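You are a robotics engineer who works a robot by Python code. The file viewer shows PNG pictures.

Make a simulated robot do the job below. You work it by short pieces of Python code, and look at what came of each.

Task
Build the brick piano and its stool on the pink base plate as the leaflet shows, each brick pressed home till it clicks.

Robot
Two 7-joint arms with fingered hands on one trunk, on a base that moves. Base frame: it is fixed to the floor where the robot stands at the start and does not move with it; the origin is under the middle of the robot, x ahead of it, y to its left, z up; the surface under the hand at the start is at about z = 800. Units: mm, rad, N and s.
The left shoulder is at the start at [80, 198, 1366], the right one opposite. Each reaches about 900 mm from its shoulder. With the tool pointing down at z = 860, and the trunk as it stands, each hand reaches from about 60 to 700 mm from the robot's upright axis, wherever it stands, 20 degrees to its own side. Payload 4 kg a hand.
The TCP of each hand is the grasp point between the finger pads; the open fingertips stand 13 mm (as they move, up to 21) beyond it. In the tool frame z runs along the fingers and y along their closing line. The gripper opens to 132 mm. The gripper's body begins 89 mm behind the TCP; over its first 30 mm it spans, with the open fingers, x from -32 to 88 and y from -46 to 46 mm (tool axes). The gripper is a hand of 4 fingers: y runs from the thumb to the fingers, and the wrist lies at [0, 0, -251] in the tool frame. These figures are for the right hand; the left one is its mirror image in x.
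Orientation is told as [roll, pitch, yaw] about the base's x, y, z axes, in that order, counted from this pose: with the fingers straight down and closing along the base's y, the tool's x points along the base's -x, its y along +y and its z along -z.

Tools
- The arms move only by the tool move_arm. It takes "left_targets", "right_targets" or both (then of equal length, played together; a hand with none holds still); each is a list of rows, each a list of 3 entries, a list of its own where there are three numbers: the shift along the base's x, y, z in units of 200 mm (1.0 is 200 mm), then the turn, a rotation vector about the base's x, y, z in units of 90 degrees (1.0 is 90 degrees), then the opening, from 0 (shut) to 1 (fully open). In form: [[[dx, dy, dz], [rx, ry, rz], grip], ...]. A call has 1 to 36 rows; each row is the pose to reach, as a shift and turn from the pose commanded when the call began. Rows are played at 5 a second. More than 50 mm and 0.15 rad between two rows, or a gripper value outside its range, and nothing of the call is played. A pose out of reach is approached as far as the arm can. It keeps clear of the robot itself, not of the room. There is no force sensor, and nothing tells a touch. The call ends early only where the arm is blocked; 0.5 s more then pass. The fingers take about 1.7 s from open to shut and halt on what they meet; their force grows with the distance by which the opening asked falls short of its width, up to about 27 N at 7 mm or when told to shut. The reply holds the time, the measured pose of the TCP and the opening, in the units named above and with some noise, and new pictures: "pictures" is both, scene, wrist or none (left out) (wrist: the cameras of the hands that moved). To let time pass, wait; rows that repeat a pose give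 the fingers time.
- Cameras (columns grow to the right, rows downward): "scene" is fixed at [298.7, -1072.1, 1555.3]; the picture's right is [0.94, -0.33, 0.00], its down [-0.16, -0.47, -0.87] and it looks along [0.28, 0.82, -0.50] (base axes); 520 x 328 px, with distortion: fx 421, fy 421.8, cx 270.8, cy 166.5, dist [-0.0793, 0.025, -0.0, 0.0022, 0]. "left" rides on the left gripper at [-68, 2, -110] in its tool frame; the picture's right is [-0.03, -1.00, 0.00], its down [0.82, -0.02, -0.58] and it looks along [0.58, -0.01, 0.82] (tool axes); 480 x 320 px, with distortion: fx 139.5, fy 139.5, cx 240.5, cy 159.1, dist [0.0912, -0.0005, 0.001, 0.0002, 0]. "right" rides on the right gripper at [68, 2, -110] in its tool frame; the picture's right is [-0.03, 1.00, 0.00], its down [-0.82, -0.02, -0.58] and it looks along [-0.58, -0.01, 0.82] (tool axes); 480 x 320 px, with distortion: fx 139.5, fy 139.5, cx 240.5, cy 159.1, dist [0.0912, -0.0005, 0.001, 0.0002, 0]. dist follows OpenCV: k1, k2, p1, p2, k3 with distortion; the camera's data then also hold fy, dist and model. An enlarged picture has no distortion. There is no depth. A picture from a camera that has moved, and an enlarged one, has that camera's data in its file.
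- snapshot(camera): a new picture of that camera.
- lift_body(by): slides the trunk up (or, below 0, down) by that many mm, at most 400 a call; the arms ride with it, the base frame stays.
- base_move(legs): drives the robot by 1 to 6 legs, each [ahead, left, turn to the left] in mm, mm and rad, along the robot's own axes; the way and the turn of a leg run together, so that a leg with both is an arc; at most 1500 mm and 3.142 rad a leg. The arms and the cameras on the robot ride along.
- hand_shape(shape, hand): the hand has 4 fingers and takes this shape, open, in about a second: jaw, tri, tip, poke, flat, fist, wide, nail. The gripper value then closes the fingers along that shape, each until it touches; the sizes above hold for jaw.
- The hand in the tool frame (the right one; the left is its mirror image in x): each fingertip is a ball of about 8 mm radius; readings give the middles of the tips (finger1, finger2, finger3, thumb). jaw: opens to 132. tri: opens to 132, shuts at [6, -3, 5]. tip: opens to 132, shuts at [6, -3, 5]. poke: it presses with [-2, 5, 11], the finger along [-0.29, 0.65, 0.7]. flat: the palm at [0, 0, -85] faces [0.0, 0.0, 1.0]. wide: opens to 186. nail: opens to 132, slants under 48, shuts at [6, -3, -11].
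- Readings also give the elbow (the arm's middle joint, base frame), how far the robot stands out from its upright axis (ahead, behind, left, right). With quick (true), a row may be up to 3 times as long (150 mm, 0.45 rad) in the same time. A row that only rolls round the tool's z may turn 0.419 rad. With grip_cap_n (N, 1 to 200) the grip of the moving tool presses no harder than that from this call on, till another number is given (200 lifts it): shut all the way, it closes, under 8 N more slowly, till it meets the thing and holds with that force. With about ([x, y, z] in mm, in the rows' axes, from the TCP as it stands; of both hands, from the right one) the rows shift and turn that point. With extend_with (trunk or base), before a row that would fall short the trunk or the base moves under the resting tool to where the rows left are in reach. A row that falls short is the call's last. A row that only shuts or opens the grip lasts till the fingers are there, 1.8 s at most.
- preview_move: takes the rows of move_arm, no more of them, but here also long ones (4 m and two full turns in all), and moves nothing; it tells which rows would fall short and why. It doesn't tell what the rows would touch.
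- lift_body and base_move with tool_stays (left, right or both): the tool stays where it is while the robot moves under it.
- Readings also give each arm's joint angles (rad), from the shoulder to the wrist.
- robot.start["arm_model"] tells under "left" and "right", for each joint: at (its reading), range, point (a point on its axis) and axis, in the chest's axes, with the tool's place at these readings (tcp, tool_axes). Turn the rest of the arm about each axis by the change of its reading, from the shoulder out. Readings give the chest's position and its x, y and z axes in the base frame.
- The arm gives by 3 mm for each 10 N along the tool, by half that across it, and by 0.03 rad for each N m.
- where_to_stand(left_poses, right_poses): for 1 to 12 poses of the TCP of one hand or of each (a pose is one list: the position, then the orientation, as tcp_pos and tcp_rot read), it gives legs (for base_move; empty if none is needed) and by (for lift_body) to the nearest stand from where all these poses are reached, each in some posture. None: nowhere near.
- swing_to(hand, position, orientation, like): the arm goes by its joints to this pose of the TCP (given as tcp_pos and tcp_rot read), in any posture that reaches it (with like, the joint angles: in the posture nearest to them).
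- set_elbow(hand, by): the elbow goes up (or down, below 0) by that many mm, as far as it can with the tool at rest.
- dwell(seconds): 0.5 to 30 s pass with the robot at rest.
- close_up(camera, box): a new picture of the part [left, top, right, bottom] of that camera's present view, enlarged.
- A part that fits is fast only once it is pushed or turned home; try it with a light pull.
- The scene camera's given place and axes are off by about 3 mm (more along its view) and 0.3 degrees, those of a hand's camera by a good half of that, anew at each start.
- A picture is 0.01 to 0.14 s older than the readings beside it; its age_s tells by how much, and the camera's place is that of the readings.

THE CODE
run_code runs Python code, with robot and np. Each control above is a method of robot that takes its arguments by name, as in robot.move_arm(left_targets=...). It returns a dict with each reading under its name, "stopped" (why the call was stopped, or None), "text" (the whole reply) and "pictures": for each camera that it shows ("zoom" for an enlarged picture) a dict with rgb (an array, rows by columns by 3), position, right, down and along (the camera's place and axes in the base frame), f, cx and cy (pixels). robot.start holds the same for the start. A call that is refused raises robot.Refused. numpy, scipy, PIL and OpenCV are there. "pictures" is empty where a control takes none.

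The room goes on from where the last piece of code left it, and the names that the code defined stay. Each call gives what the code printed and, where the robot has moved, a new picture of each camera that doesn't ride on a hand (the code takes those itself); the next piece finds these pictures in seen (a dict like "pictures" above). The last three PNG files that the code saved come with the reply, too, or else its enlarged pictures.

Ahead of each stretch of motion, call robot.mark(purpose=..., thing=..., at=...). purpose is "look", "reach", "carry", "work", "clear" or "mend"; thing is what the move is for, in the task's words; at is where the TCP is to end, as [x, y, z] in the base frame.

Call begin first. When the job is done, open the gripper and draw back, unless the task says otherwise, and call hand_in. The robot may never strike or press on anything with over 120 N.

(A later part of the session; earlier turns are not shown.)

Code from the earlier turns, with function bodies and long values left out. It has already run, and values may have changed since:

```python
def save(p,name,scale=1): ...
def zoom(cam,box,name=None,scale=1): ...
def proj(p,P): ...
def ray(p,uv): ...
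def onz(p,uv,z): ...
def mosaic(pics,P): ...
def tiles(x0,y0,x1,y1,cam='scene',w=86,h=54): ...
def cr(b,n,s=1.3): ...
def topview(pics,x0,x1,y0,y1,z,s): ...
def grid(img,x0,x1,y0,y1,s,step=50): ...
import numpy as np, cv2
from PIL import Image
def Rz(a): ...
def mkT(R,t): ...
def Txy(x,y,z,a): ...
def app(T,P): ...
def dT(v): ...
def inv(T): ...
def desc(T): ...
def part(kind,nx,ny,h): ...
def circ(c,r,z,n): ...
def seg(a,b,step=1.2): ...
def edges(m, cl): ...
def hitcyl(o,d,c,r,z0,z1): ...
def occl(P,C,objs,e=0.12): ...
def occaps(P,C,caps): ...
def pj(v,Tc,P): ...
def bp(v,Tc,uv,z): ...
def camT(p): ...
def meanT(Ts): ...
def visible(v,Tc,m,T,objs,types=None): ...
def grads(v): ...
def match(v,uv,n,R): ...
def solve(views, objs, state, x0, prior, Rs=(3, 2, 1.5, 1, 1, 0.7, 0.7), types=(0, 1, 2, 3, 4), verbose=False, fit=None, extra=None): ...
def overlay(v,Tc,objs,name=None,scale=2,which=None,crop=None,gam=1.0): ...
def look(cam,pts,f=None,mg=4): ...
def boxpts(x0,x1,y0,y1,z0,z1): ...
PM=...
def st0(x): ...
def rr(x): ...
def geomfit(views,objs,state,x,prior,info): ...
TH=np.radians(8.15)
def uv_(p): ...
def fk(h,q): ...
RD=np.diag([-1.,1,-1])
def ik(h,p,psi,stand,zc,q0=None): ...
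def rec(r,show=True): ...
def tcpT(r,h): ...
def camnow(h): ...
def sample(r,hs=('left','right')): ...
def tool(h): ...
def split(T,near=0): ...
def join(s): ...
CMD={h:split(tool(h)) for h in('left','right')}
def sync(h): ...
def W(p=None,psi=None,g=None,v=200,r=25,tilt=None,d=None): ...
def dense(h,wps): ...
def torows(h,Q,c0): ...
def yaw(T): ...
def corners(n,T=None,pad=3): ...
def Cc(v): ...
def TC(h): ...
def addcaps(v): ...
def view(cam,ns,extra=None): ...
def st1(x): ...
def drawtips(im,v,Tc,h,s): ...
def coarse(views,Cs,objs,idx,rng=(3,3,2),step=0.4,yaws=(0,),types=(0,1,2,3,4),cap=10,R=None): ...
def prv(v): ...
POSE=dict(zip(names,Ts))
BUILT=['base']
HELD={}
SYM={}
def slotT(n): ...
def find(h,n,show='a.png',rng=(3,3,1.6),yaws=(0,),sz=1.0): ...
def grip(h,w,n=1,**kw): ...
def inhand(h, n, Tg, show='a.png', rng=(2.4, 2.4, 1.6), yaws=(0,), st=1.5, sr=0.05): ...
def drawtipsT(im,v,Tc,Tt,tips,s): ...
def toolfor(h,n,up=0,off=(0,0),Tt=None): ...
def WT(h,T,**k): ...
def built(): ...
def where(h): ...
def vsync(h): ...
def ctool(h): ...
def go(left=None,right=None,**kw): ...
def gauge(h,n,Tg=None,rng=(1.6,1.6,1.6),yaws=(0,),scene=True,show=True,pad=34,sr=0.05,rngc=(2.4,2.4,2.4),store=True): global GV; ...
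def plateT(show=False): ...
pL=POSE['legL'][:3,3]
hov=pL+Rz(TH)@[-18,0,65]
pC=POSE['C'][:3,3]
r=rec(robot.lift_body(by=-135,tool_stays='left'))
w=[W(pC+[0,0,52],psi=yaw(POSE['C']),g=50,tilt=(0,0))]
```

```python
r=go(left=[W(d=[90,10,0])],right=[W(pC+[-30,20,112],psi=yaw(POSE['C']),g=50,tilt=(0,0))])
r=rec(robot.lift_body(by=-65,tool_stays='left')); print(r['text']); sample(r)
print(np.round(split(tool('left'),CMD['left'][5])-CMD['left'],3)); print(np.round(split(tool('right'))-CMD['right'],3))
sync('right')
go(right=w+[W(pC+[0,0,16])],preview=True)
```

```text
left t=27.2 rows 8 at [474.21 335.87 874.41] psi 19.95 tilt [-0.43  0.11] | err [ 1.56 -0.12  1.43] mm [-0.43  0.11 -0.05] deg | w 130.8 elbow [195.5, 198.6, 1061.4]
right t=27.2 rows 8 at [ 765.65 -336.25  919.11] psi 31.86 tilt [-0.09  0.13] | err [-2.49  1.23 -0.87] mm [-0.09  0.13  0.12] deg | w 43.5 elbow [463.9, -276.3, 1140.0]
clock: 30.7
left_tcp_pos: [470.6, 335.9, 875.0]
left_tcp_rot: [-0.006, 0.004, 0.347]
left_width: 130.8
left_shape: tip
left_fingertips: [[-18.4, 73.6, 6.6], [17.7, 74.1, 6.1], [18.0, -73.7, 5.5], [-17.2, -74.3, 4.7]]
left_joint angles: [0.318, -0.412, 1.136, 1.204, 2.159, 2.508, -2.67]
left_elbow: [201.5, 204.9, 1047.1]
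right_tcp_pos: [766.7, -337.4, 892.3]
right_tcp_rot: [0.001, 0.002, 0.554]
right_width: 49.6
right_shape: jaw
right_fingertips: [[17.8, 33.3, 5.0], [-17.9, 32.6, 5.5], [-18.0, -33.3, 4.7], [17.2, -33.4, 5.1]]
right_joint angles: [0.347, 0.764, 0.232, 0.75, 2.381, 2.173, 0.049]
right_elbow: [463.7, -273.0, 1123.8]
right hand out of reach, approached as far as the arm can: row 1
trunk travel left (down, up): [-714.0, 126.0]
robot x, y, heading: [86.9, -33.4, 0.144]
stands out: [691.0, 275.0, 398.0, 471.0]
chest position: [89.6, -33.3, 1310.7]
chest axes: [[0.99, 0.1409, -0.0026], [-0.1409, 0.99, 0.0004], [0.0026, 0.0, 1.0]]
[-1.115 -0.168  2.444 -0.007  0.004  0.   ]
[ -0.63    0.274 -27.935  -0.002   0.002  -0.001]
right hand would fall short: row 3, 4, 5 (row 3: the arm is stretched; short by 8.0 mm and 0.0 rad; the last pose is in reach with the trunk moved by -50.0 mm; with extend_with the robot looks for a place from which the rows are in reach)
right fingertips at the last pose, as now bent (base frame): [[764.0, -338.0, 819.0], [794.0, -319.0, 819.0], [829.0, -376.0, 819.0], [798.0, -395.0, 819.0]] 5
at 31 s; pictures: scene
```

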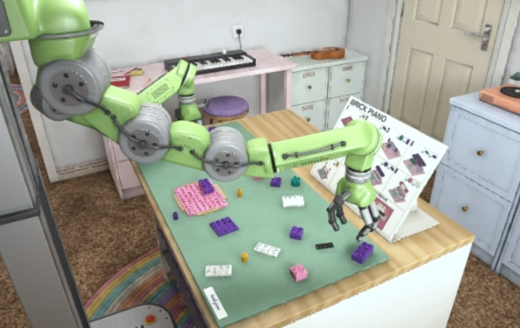

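```python
r=rec(robot.lift_body(by=-60,tool_stays='both')); print(r['text']); sample(r)
print(np.round(split(tool('left'),CMD['left'][5])-CMD['left'],3)); print(np.round(split(tool('right'))-CMD['right'],3))
sync('right')
go(right=w+[W(pC+[0,0,16])],preview=True)
```

```text
clock: 33.7
left_tcp_pos: [471.0, 335.7, 876.6]
left_tcp_rot: [-0.006, 0.004, 0.347]
left_width: 130.8
left_shape: tip
left_fingertips: [[-18.4, 73.6, 6.6], [17.7, 74.1, 6.1], [18.0, -73.7, 5.5], [-17.2, -74.3, 4.7]]
left_joint angles: [0.318, -0.433, 1.253, 1.175, 2.033, 2.663, -2.796]
left_elbow: [204.7, 207.7, 1029.8]
right_tcp_pos: [767.4, -337.1, 893.8]
right_tcp_rot: [0.001, 0.004, 0.554]
right_width: 49.6
right_shape: jaw
right_fingertips: [[17.8, 33.3, 5.0], [-17.9, 32.6, 5.5], [-18.0, -33.3, 4.7], [17.2, -33.4, 5.1]]
right_joint angles: [0.347, 0.791, 0.211, 0.845, 2.272, 2.34, -0.058]
right_elbow: [466.1, -275.3, 1093.0]
right hand out of reach, approached as far as the arm can: row 1
trunk travel left (down, up): [-681.0, 159.0]
robot x, y, heading: [86.9, -33.4, 0.144]
stands out: [689.0, 275.0, 398.0, 471.0]
chest position: [89.9, -33.3, 1275.9]
chest axes: [[0.99, 0.1409, -0.0026], [-0.1409, 0.99, 0.0004], [0.0026, 0.0, 1.0]]
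[ 1.498 -0.103  3.803 -0.008  0.004 -0.   ]
[ 1.141  0.801  0.023 -0.    -0.     0.   ]
every row is in reach
right fingertips at the last pose, as now bent (base frame): [[763.0, -339.0, 820.0], [793.0, -320.0, 820.0], [828.0, -376.0, 820.0], [797.0, -395.0, 820.0]] 5
at 34 s; pictures: scene
```

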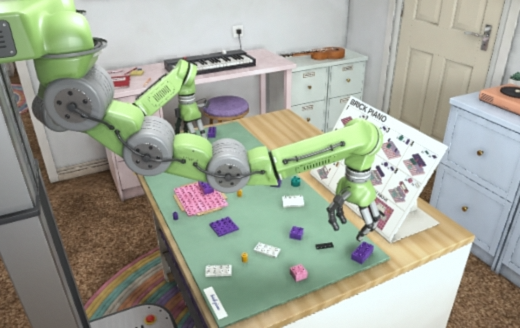

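```python
def find(h,n,show='a.png',rng=(3.2,3.2,2.4),yaws=(0,),sz=1.5,upd=True):
    # part's pose in the frame in which the tool is at CMD
    v=view(h,[n],corners(n,pad=14)); C_=Cc(v); T0=POSE[n].copy()
    s_,d_,a_=coarse([v],[C_],[(PM[n],T0)],[0],rng=rng,yaws=yaws)
    f=lambda x:([C_],[Txy(*(T0[:3,3]+x[:3]),np.radians(yaw(T0))+x[3])])
    x,sd,info=solve([v],[PM[n]],f,np.r_[d_,np.radians(a_)],[5,5,sz,0.2 if PM[n]['nx']>1 else 1e-4],Rs=(0.8,0.6,0.5,0.4),verbose=True)
    T=f(x)[1][0]; s=split(v['T']@inv(TC(h)),CMD[h][5]); d=CMD[h][:3]-s[:3]; CMD[h][3:]=0.5*(CMD[h][3:]+s[3:])
    Tc=Txy(*d,0)@T
    print('found',n,desc(Tc),'vs map',np.round(Tc[:3,3]-T0[:3,3],2),'cmd-rep',np.round(d,2),'sd',np.round(sd,2),'score %.2f'%s_)
    if show: Image.fromarray(drawtips(overlay(v,C_,[(PM[n],T)],None,1.3,gam=0.8),v,C_,h,1.3)).save(show)
    return Tc
r=go(right=w); TCc=find('right','C')
```

```text
right t=35.7 rows 4 at [ 796.71 -357.21  859.58] psi 31.82 tilt [-0.1   0.06] | err [-1.44  0.27 -0.41] mm [-0.1   0.06  0.07] deg | w 49.6 elbow [491.9, -288.4, 1138.5]
 view 0 obj 0 n 438 / 440 med 0.24 px (0.05 mm)
found C p=[799.46 -356.29 808.02] rpy=[0.00 0.00 31.72] vs map [1.32 1.19 0.03] cmd-rep [ 1.44 -0.27  0.41] sd [0.1  0.07 0.24 0.  ] score 0.92
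at 36 s; pictures: scene, a.png
```

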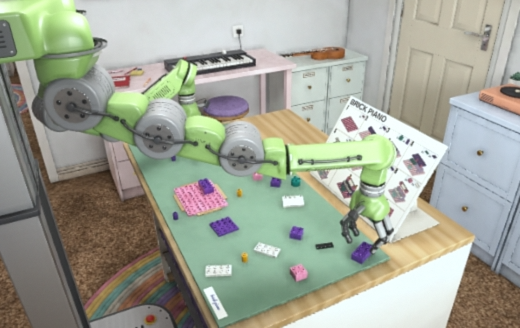

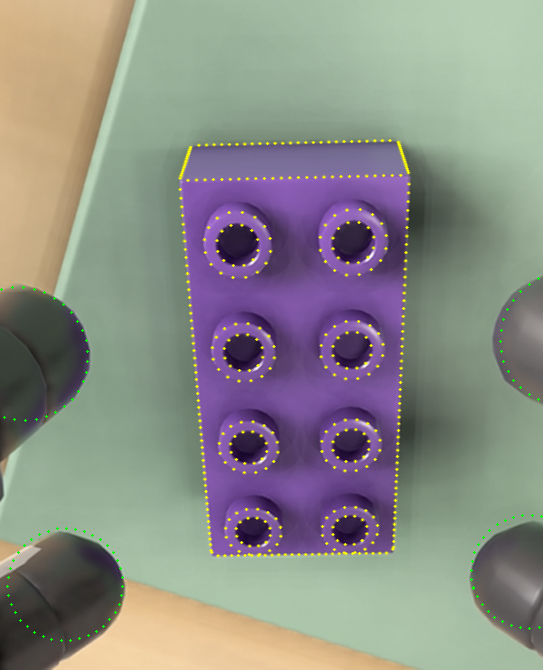

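```python
def inhand(h,n,Tg=None,show='a.png',rng=(2.4,2.4,2.4),yaws=(0,),st=2,sr=0.05):
    # Tg: guess in cmd frame
    Tt=tool(h); Tg=Tt@(HELD[h][1] if Tg is None else inv(ctool(h))@Tg)
    v=addcaps(look(h,corners(n,Tg,pad=16))); C_=Cc(v)
    s_,d_,a_=coarse([v],[C_],[(PM[n],Tg)],[0],rng=rng,yaws=yaws)
    f=lambda x:([C_],[Tg@dT(x)]); ry=max(sr,0.05) if PM[n]['nx']>1 else 1e-4
    x,sd,info=solve([v],[PM[n]],f,np.r_[Tg[:3,:3].T@d_,0,0,np.radians(a_)],[3,3,st,sr,sr,ry],Rs=(1.2,1,0.8,0.6,0.5,0.4),verbose=True)
    T=f(x)[1][0]; HELD[h]=(n,inv(Tt)@T)
    print('held',n,'in tool',desc(mkT(RD,[0,0,0])@HELD[h][1]),'sd',np.round(sd[:3],2),np.round(np.degrees(sd[3:]),2),'score %.2f'%s_)
    if show: Image.fromarray(drawtips(overlay(v,C_,[(PM[n],T)],None,1.3,gam=0.8),v,C_,h,1.3)).save(show)
    return T
def side(pts,name='b.png',s=4,gam=0.75):
    v=look('scene',pts); s=min(s,1500/v['rgb'].shape[1]); Image.fromarray((255*(v['rgb']/255)**gam).astype(np.uint8)).resize((int(v['rgb'].shape[1]*s),int(v['rgb'].shape[0]*s)),Image.LANCZOS).save(name); return v
r=go(right=[W(TCc[:3,3]+[0,0,18.3],psi=yaw(TCc),tilt=(0,0),g=44,v=80)])
r=grip('right',27,n=2)
T=inhand('right','C',TCc); side(corners('C',pad=30),s=3);
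```

```text
right t=36.8 rows 3 at [ 796.06 -356.19  826.67] psi 31.76 tilt [-0.1   0.16] | err [-3.4   0.1   0.35] mm [-0.1   0.16  0.03] deg | w 42.8 elbow [510.3, -289.1, 1177.8]
right t=38.3 width 27.0 tips [[17.6, 18.6, 4.2], [-17.3, 19.7, 4.6], [-18.6, -18.9, 3.6], [18.0, -19.1, 4.1]] off [-2.42 -1.2   3.16]
 view 0 obj 0 n 369 / 373 med 0.25 px (0.04 mm)
held C in tool p=[0.85 -0.02 -22.17] rpy=[0.10 -0.20 0.01] sd [0.14 0.15 0.19] [0.39 0.2  0.14] score 0.73
at 38 s; pictures: scene, a.png, b.png
```

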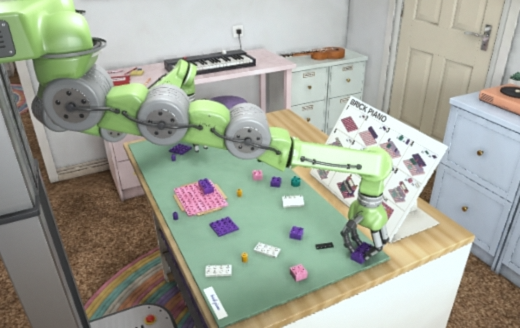

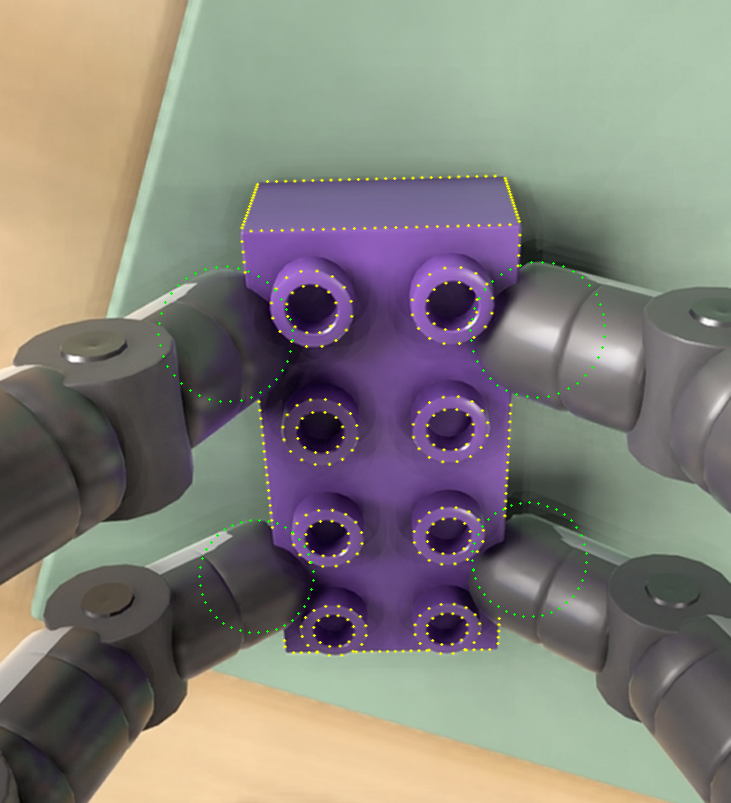

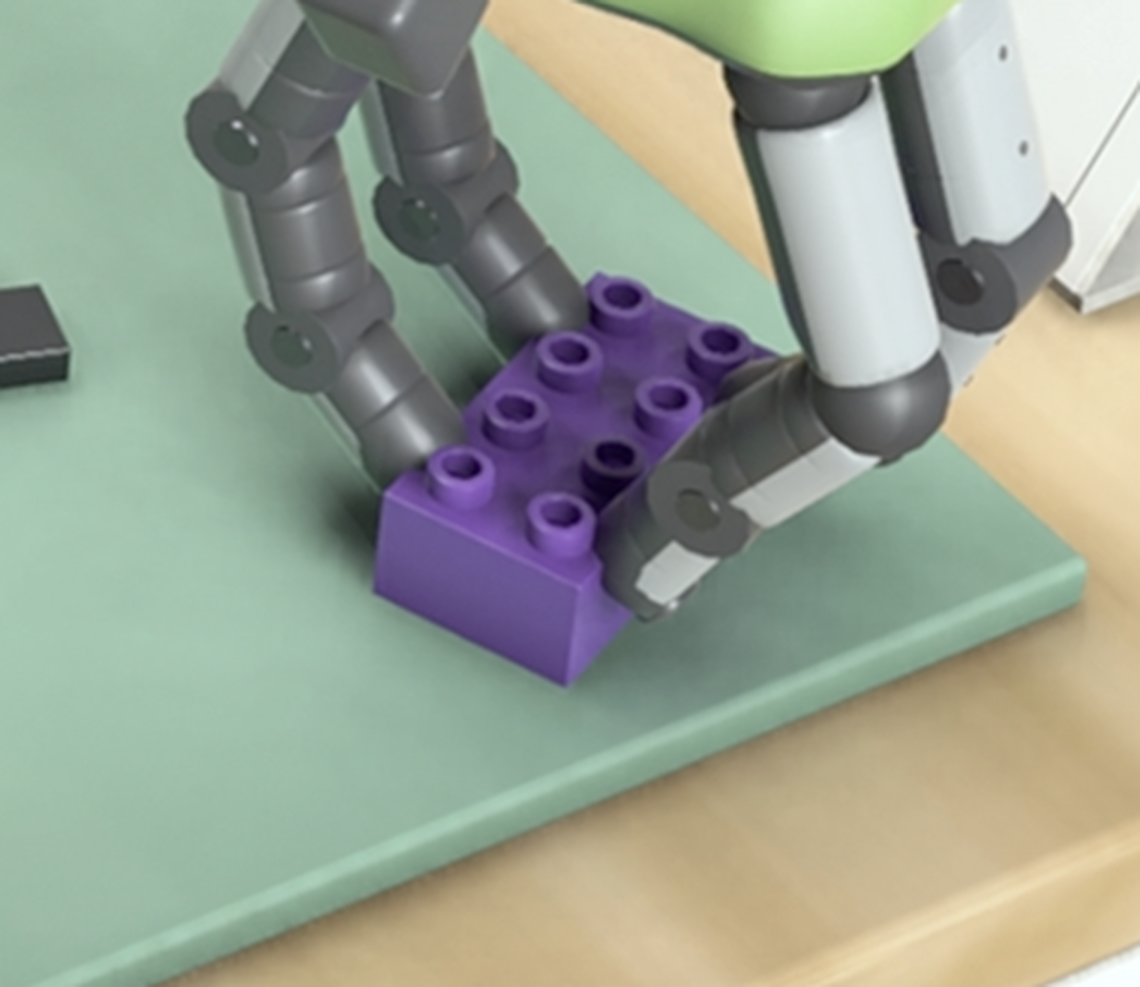

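```python
r=grip('right',30.2,n=2)
T=inhand('right','C',rng=(1.6,1.6,4.4)); side(corners('C',pad=30),s=3);
```

```text
right t=39.2 width 29.6 tips [[17.9, 22.6, 6.1], [-17.2, 22.7, 5.3], [-18.0, -23.2, 6.0], [17.5, -23.7, 6.2]] off [-3.68 -1.    0.23]
 view 0 obj 0 n 428 / 430 med 0.23 px (0.04 mm)
held C in tool p=[0.96 -0.55 -17.73] rpy=[-0.06 -0.40 0.09] sd [0.13 0.13 0.16] [0.35 0.19 0.12] score 0.95
at 39 s; pictures: scene, a.png, b.png
```

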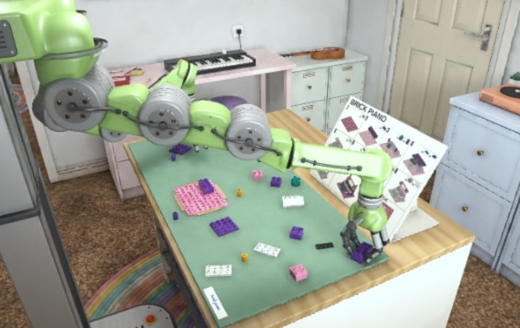

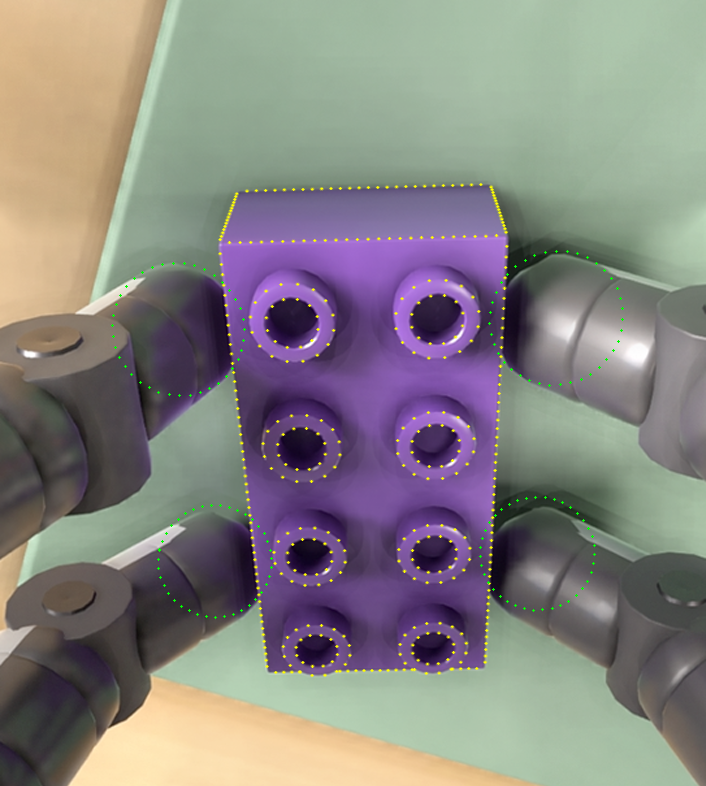

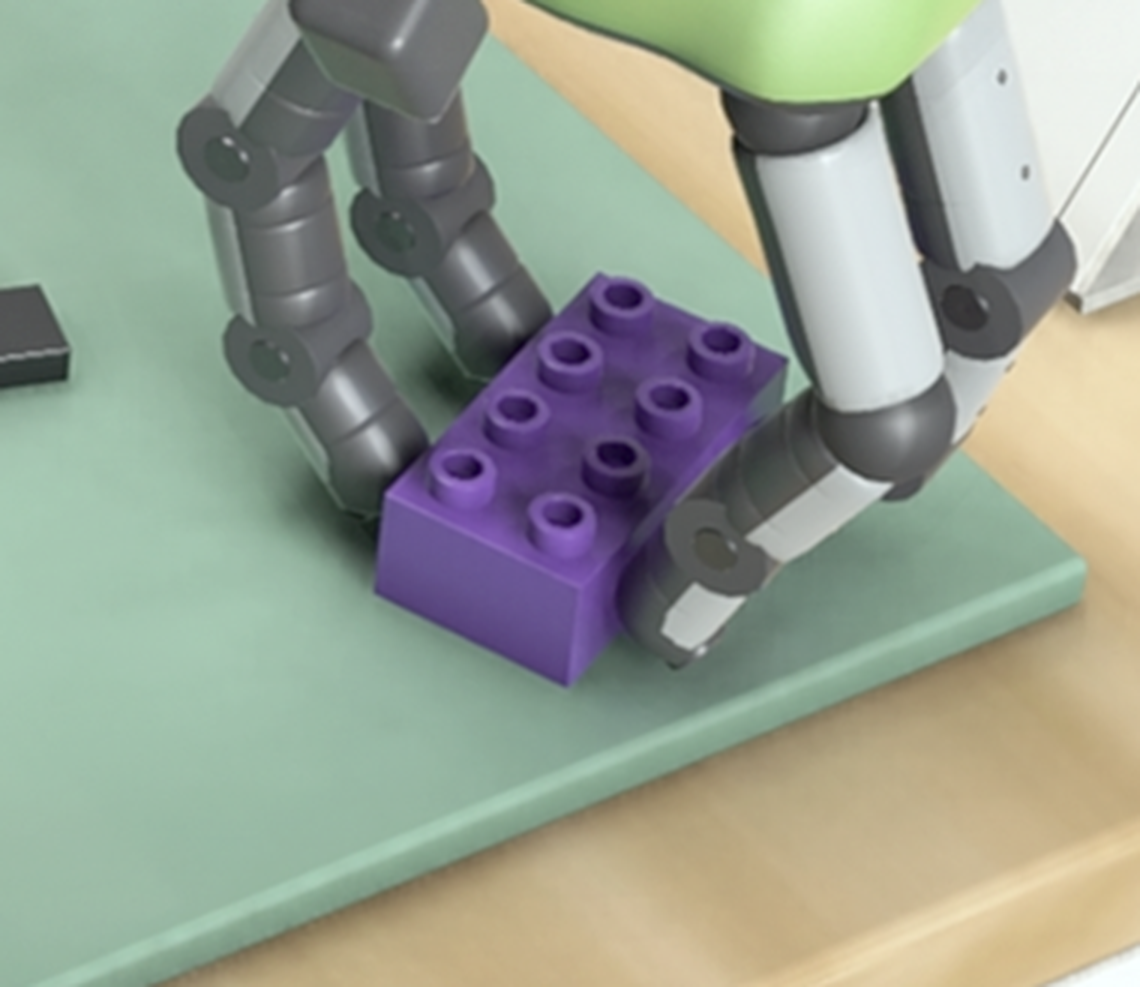

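```python
SYM['C']=180
def liftok(h,n):
    inhand(h,n,show=None,rng=(1.2,1.2,2))
ws=[W(d=[-8,8,45],r=25,v=150),WT('right',toolfor('right','C',36,(45,0)),r=30,v=220),WT('right',toolfor('right','C',12,(8,0)),r=6,v=90),WT('right',toolfor('right','C',8.5,(2.5,0)),v=30)]
go(right=ws,preview=True)
robot.mark(purpose='carry',thing='purple 2x4 brick',at=toolfor('right','C',0)[:3,3].tolist())
r=go(right=ws); print(r['right_fingertips'])
E=gauge('right','C',rngc=(3.2,3.2,2.4))
```

```text
every row is in reach
right fingertips at the last pose, as now bent (base frame): [[459.0, 4.0, 836.0], [454.0, 40.0, 836.0], [500.0, 46.0, 835.0], [505.0, 11.0, 836.0]] 17
right t=43.6 rows 17 at [480.04  26.05 840.43] psi 98.09 tilt [-0.24  0.11] | err [-1.84  0.81 -0.19] mm [0.17 0.11 0.02] deg | w 29.5 elbow [255.9, -165.5, 990.0]
[[17.9, 22.6, 6.1], [-17.2, 22.7, 5.3], [-17.7, -22.9, 6.3], [18.4, -23.0, 5.8]]
GAUGE C off slot (right,back,up): p=[-2.27 -2.28 7.07] rpy=[-0.46 0.62 0.17] sd [0.23 0.24 0.29] [0.68 0.4  0.24] score 0.50
    [('right', 223, 427, 0.16), ('scene', 140, 441, 0.35)] scene shift [ 0.04  0.93 -0.  ]
    vision - cmd [-2.22 -0.45  0.13] [0.11 0.15 0.27]
    in tool p=[0.82 -0.59 -19.28] rpy=[0.27 -0.89 -0.00]
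at 44 s; pictures: scene, g.png
```

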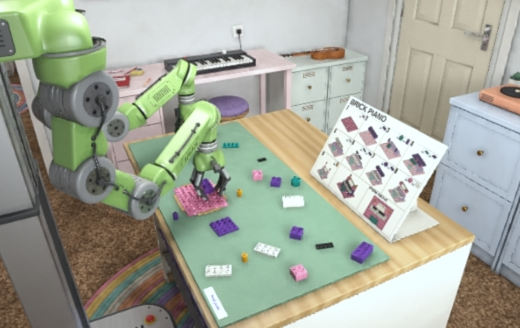

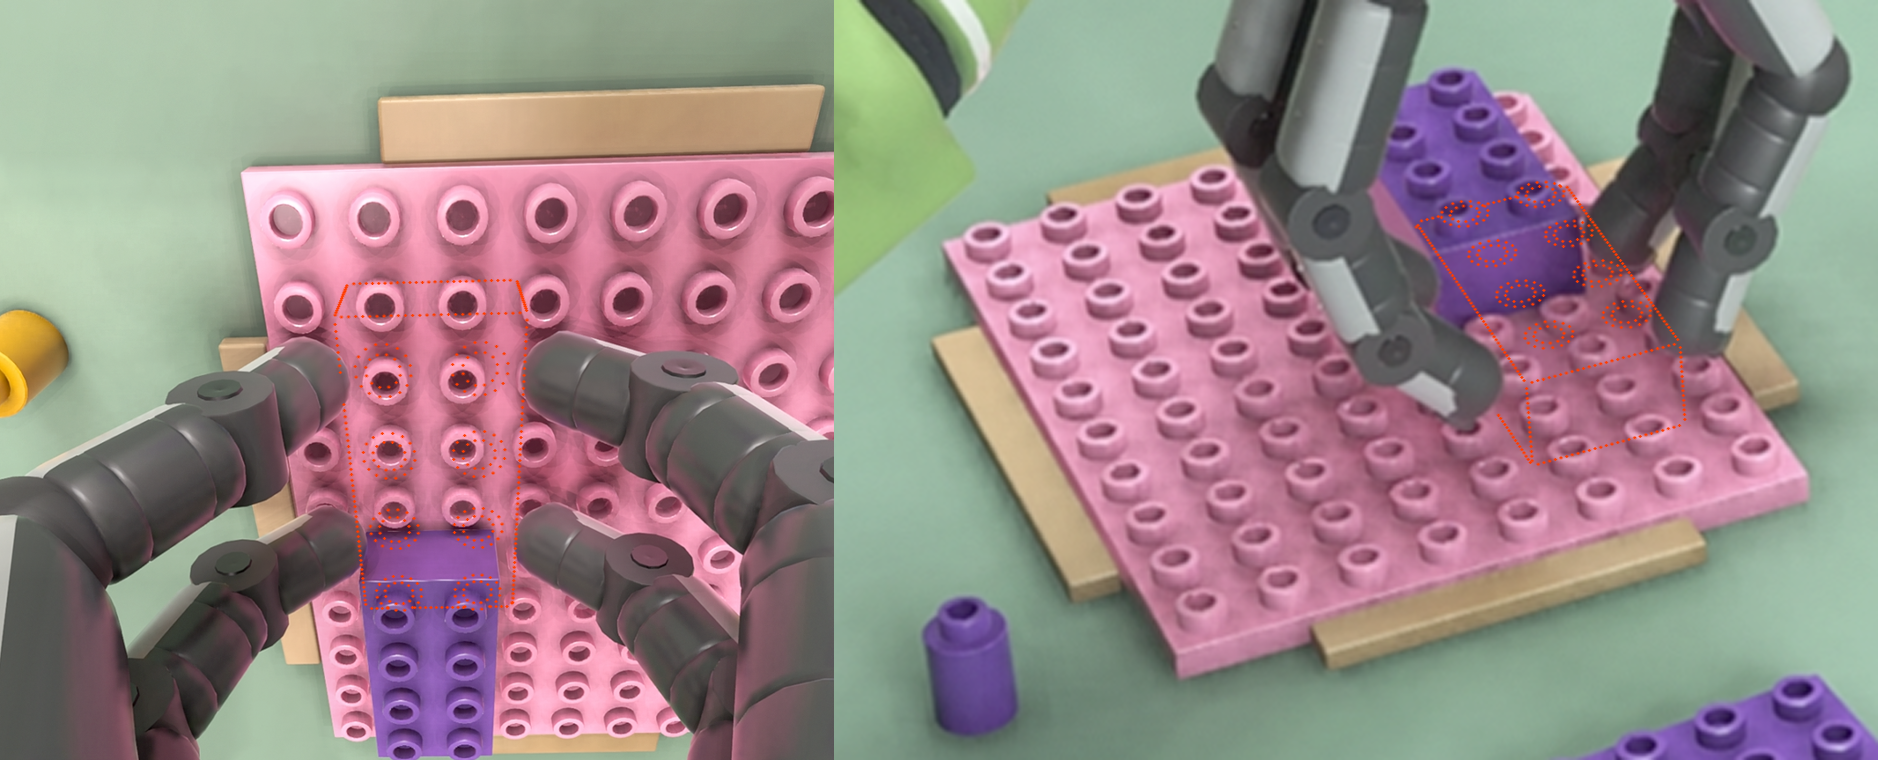

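```python
HELD.pop('right',None)
def findS(n,rng=(4,4,0),yaws=(0,),show='b.png',upd=True):
    v=addcaps(look('scene',corners(n,pad=15))); C_=Cc(v); T0=POSE[n].copy()
    s_,d_,a_=coarse([v],[C_],[(PM[n],T0)],[0],rng=rng,yaws=yaws,step=0.5)
    f=lambda x:([C_],[Txy(T0[0,3]+x[0],T0[1,3]+x[1],T0[2,3],np.radians(yaw(T0))+x[2])])
    x,sd,info=solve([v],[PM[n]],f,np.r_[d_[:2],np.radians(a_)],[50,50,1 if PM[n]['nx']>1 else 1e-4],Rs=(1.5,1,0.8,0.6),verbose=True)
    T=f(x)[1][0]; print('scene',n,desc(T),'moved',np.round(x[:2],2),'score %.2f'%s_)
    if show: overlay(v,C_,[(PM[n],T)],show,3)
    if upd: POSE[n]=T
    return T
findS('C'); pC=POSE['C'][:3,3]
robot.mark(purpose='mend',thing='purple 2x4 brick',at=(pC+[0,0,18]).tolist())
r=go(right=[W(d=[8,-5,40],r=25,v=150),W(pC+[0,0,52],psi=yaw(POSE['C']),g=48,tilt=(0,0),v=220)])
TCc=find('right','C')
r=go(right=[W(TCc[:3,3]+[0,0,18],psi=yaw(TCc),tilt=(0,0),g=40,v=80)])
r=grip('right',25,n=2,grip_cap_n=5)
T=inhand('right','C',TCc,rng=(2,2,4.4)); side(corners('C',pad=30),s=3);
```

```text
view 0 obj 0 n 482 / 495 med 0.26 px (0.12 mm)
scene C p=[797.71 -356.84 807.99] rpy=[0.00 0.00 31.95] moved [-0.43  0.64] score 0.93
right t=47.8 rows 15 at [ 798.31 -355.99  859.44] psi 31.52 tilt [-0.03 -0.05] | err [ 0.59  0.85 -0.55] mm [-0.03 -0.05 -0.44] deg | w 45.6 elbow [496.5, -286.2, 1139.6]
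 view 0 obj 0 n 440 / 440 med 0.24 px (0.04 mm)
found C p=[796.76 -356.54 807.84] rpy=[0.00 0.00 31.82] vs map [-0.95  0.3  -0.14] cmd-rep [-0.59 -0.85  0.55] sd [0.09 0.07 0.23 0.  ] score 0.93
right t=48.9 rows 3 at [ 797.44 -355.32  825.9 ] psi 31.65 tilt [-0.01 -0.  ] | err [0.68 1.22 0.05] mm [-0.01 -0.   -0.17] deg | w 38.8 elbow [508.8, -291.6, 1170.3]
right t=50.1 width 27.5 tips [[19.1, 19.3, 4.2], [-18.2, 19.2, 3.6], [-18.2, -19.0, 3.2], [18.1, -19.6, 3.5]] off [0.83 1.67 4.31]
 view 0 obj 0 n 371 / 374 med 0.26 px (0.04 mm)
held C in tool p=[0.17 0.14 -22.25] rpy=[0.20 -0.05 1.27] sd [0.14 0.15 0.19] [0.39 0.2  0.14] score 0.76
at 50 s; pictures: scene, a.png, b.png
```

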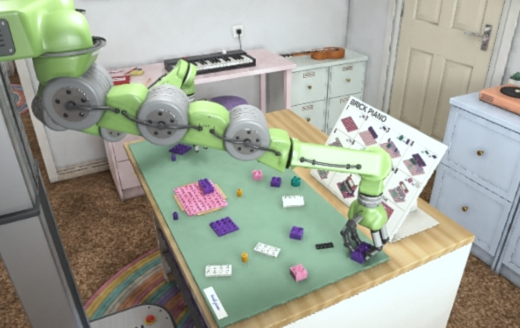

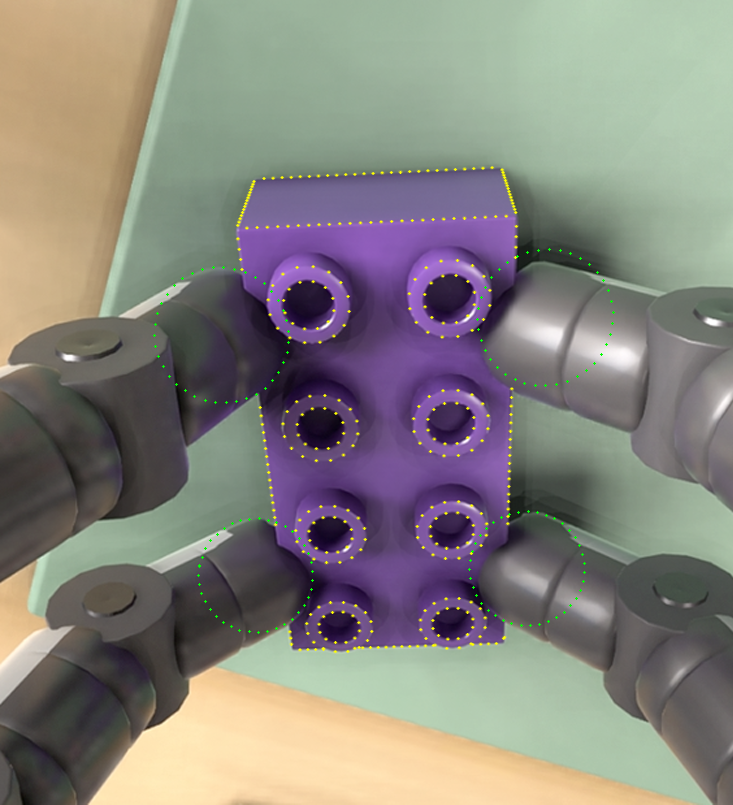

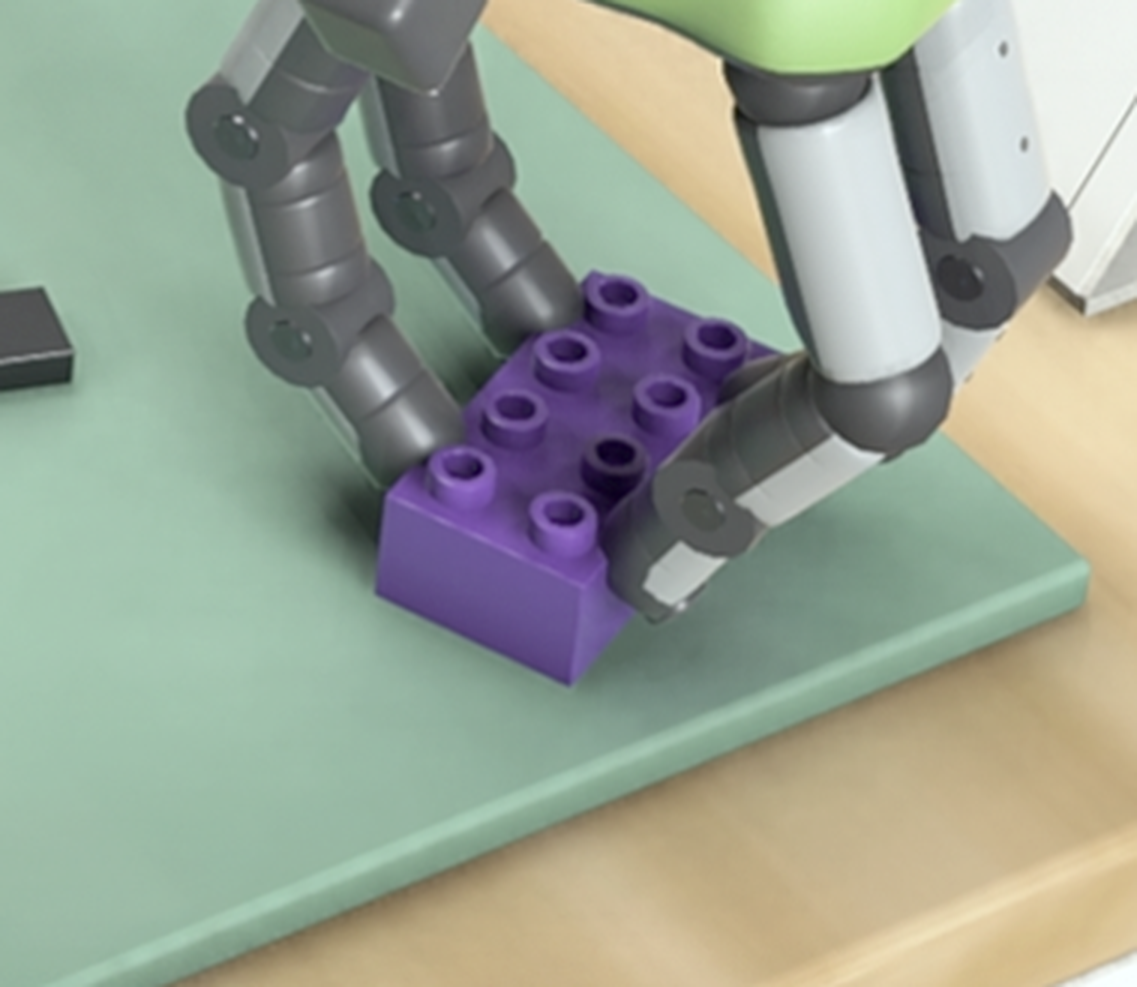

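```python
r=grip('right',35)
r=go(right=[W(TCc[:3,3]+[0,0,14.6],v=20)])
r=grip('right',25,n=2,grip_cap_n=5)
T=inhand('right','C',TCc,rng=(2,2,8)); side(corners('C',pad=30),s=3);
```

```text
right t=51.2 width 34.4 tips [[17.2, 25.0, 4.6], [-18.0, 25.6, 4.9], [-18.3, -25.9, 4.3], [17.3, -26.3, 4.6]] off [-0.62  1.01  1.03]
right t=51.8 rows 1 at [ 795.36 -353.87  824.52] psi 31.59 tilt [0.05 0.01] | err [-1.4   2.68  2.08] mm [ 0.05  0.01 -0.23] deg | w 34.2 elbow [512.7, -291.8, 1176.7]
right t=53.1 width 26.1 tips [[18.3, 19.6, 5.5], [-18.3, 20.0, 4.8], [-16.4, -19.8, 4.5], [18.5, -19.7, 4.7]] off [-1.46  0.87  4.57]
 view 0 obj 0 n 387 / 390 med 0.24 px (0.04 mm)
held C in tool p=[0.83 -0.11 -18.60] rpy=[0.13 -0.12 0.59] sd [0.14 0.13 0.17] [0.37 0.19 0.13] score 0.87
at 53 s; pictures: scene, a.png, b.png
```

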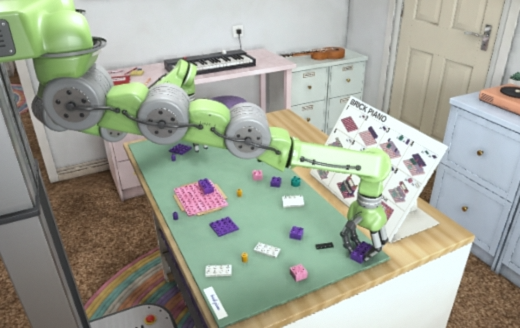

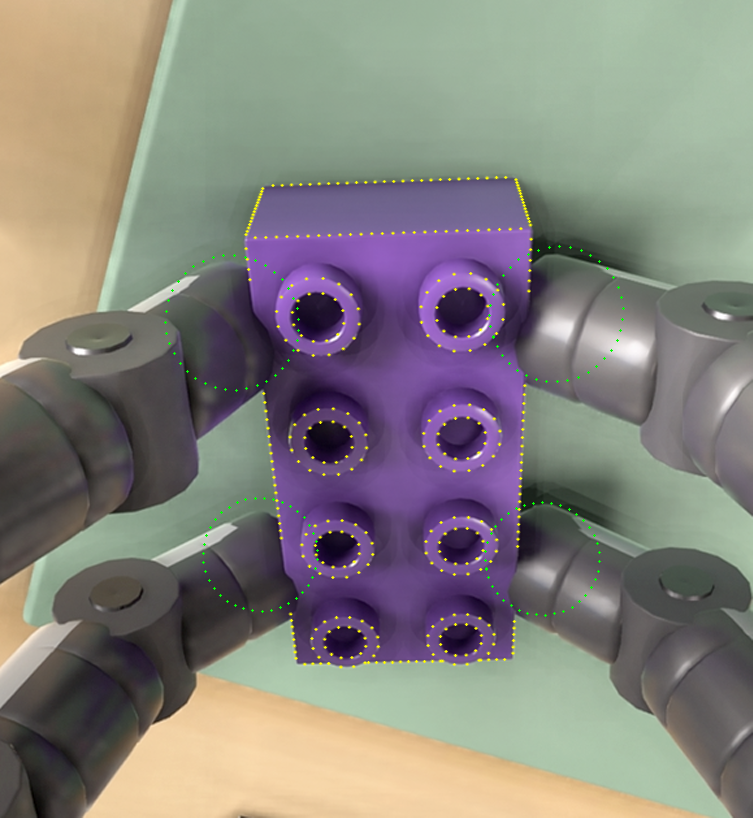

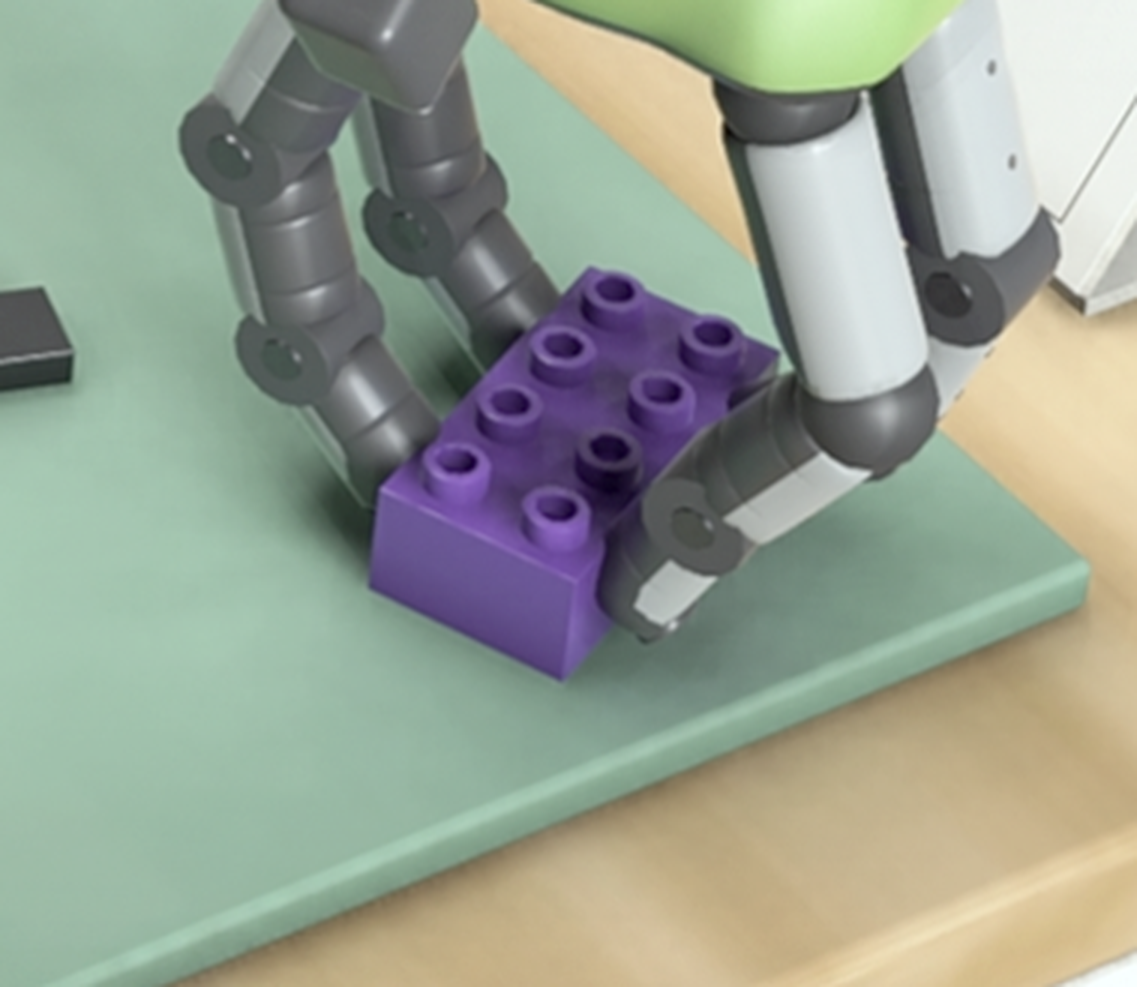

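```python
robot.mark(purpose='carry',thing='purple 2x4 brick',at=toolfor('right','C',0)[:3,3].tolist())
r=go(right=[W(d=[-8,8,30],v=100)]); print(r['right_fingertips'])
T=inhand('right','C',rng=(1.6,1.6,4.4)); side(corners('C',pad=30)+[0,0,20],s=3);
```

```text
right t=54.4 rows 3 at [ 789.22 -346.58  852.35] psi 31.61 tilt [ 0.03 -0.03] | err [ 0.46  1.96 -0.09] mm [ 0.03 -0.03 -0.21] deg | w 23.5 elbow [483.7, -280.8, 1114.3]
[[18.4, 19.4, 5.2], [-18.3, 20.0, 4.8], [-17.6, -19.0, 5.1], [17.8, -18.6, 5.2]]
 view 0 obj 0 n 373 / 377 med 0.24 px (0.04 mm)
held C in tool p=[1.21 -0.09 -21.24] rpy=[-0.31 -0.27 1.09] sd [0.14 0.14 0.18] [0.38 0.2  0.14] score 0.87
at 54 s; pictures: scene, a.png, b.png
```

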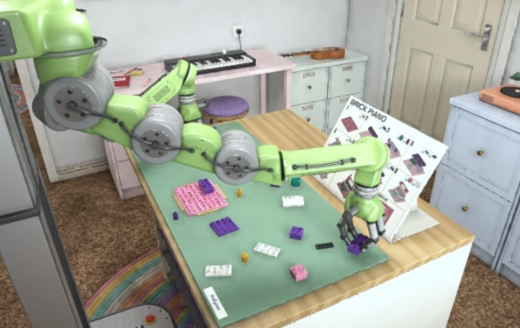

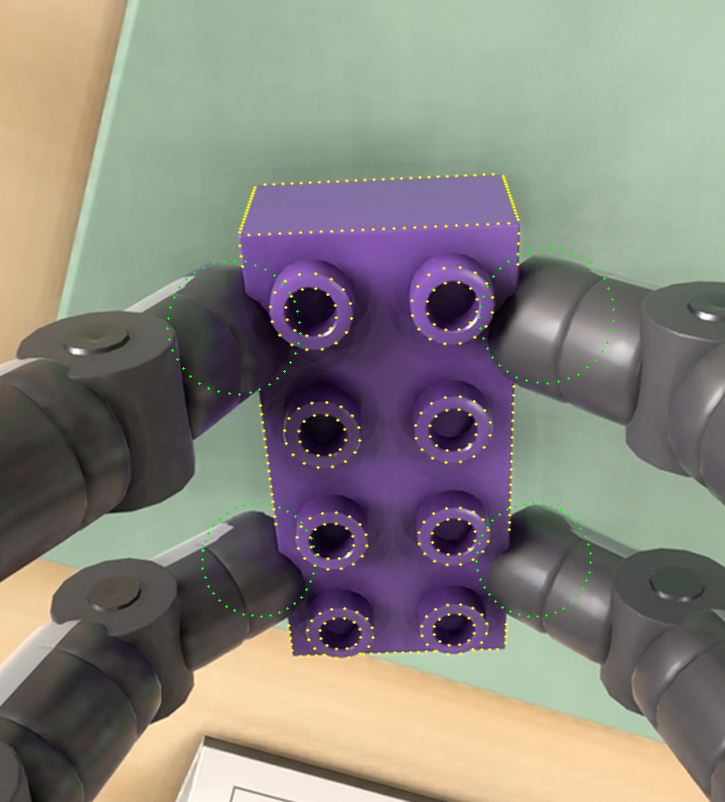

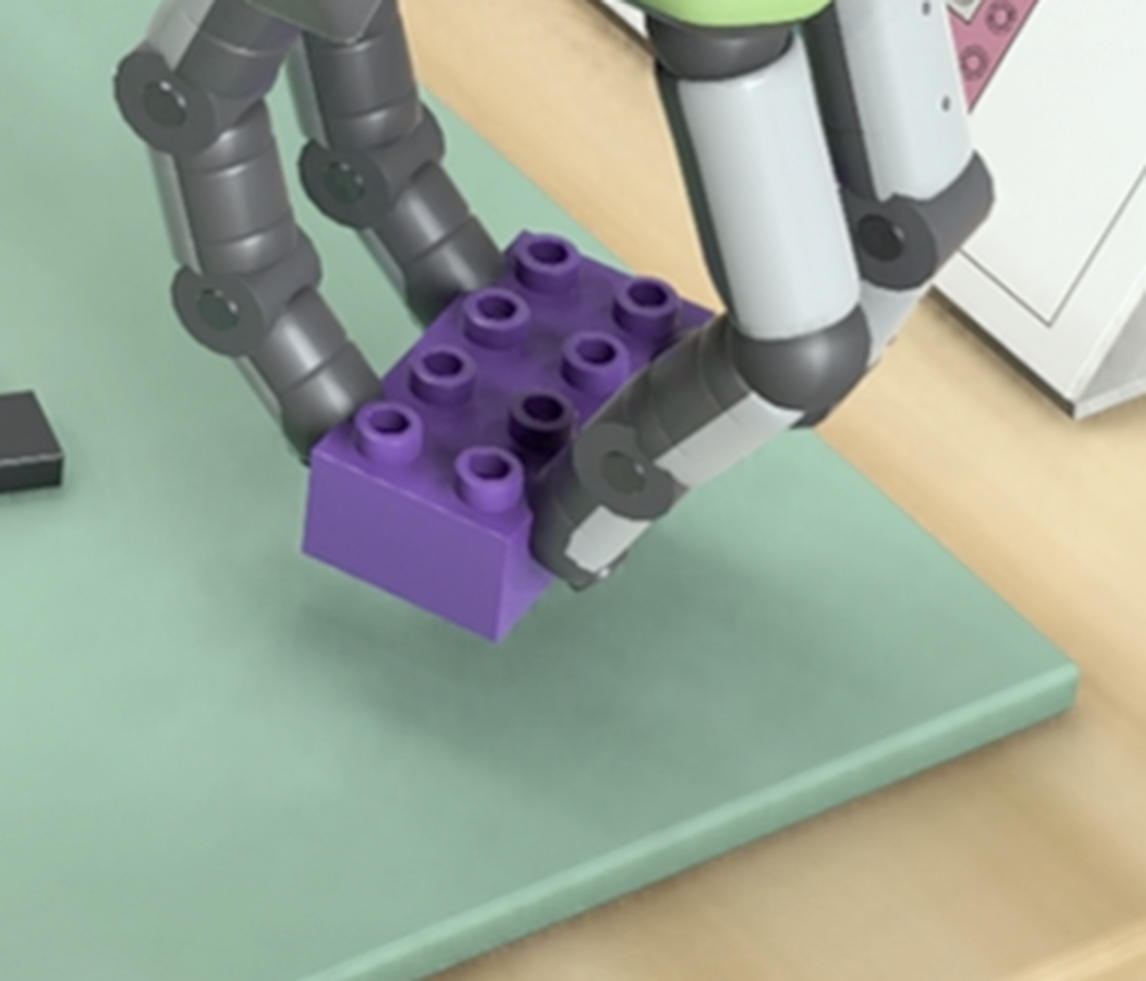

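```python
ws=[W(d=[-25,30,18],r=25,v=150),WT('right',toolfor('right','C',36,(45,0)),r=30,v=220),WT('right',toolfor('right','C',12,(10,0)),r=6,v=90),WT('right',toolfor('right','C',8.5,(3.5,0)),v=30)]
r=go(right=ws); print(r['right_fingertips'])
E=gauge('right','C',rngc=(3.2,3.2,2.4),rng=(1.6,1.6,3.2))
```

```text
right t=58.1 rows 16 at [481.34  29.47 846.86] psi 96.78 tilt [-0.31  0.29] | err [-0.95  3.44  2.73] mm [-0.    0.03 -0.3 ] deg | w 24.3 elbow [260.6, -157.6, 989.3]
[[17.7, 20.1, 5.4], [-17.8, 21.6, 4.5], [-17.8, -20.3, 4.5], [18.2, -19.7, 5.0]]
GAUGE C off slot (right,back,up): p=[-6.37 -0.96 11.16] rpy=[-1.63 1.31 0.19] sd [0.25 0.22 0.24] [0.6  0.42 0.24] score 0.58
    [('right', 259, 390, 0.11), ('scene', 178, 370, 0.25)] scene shift [ 0.15  1.31 -0.  ]
    vision - cmd [-0.61  2.25  2.19] [-0.08  0.15 -0.04]
    in tool p=[1.77 0.54 -20.77] rpy=[1.16 -1.63 1.33]
at 58 s; pictures: scene, g.png
```

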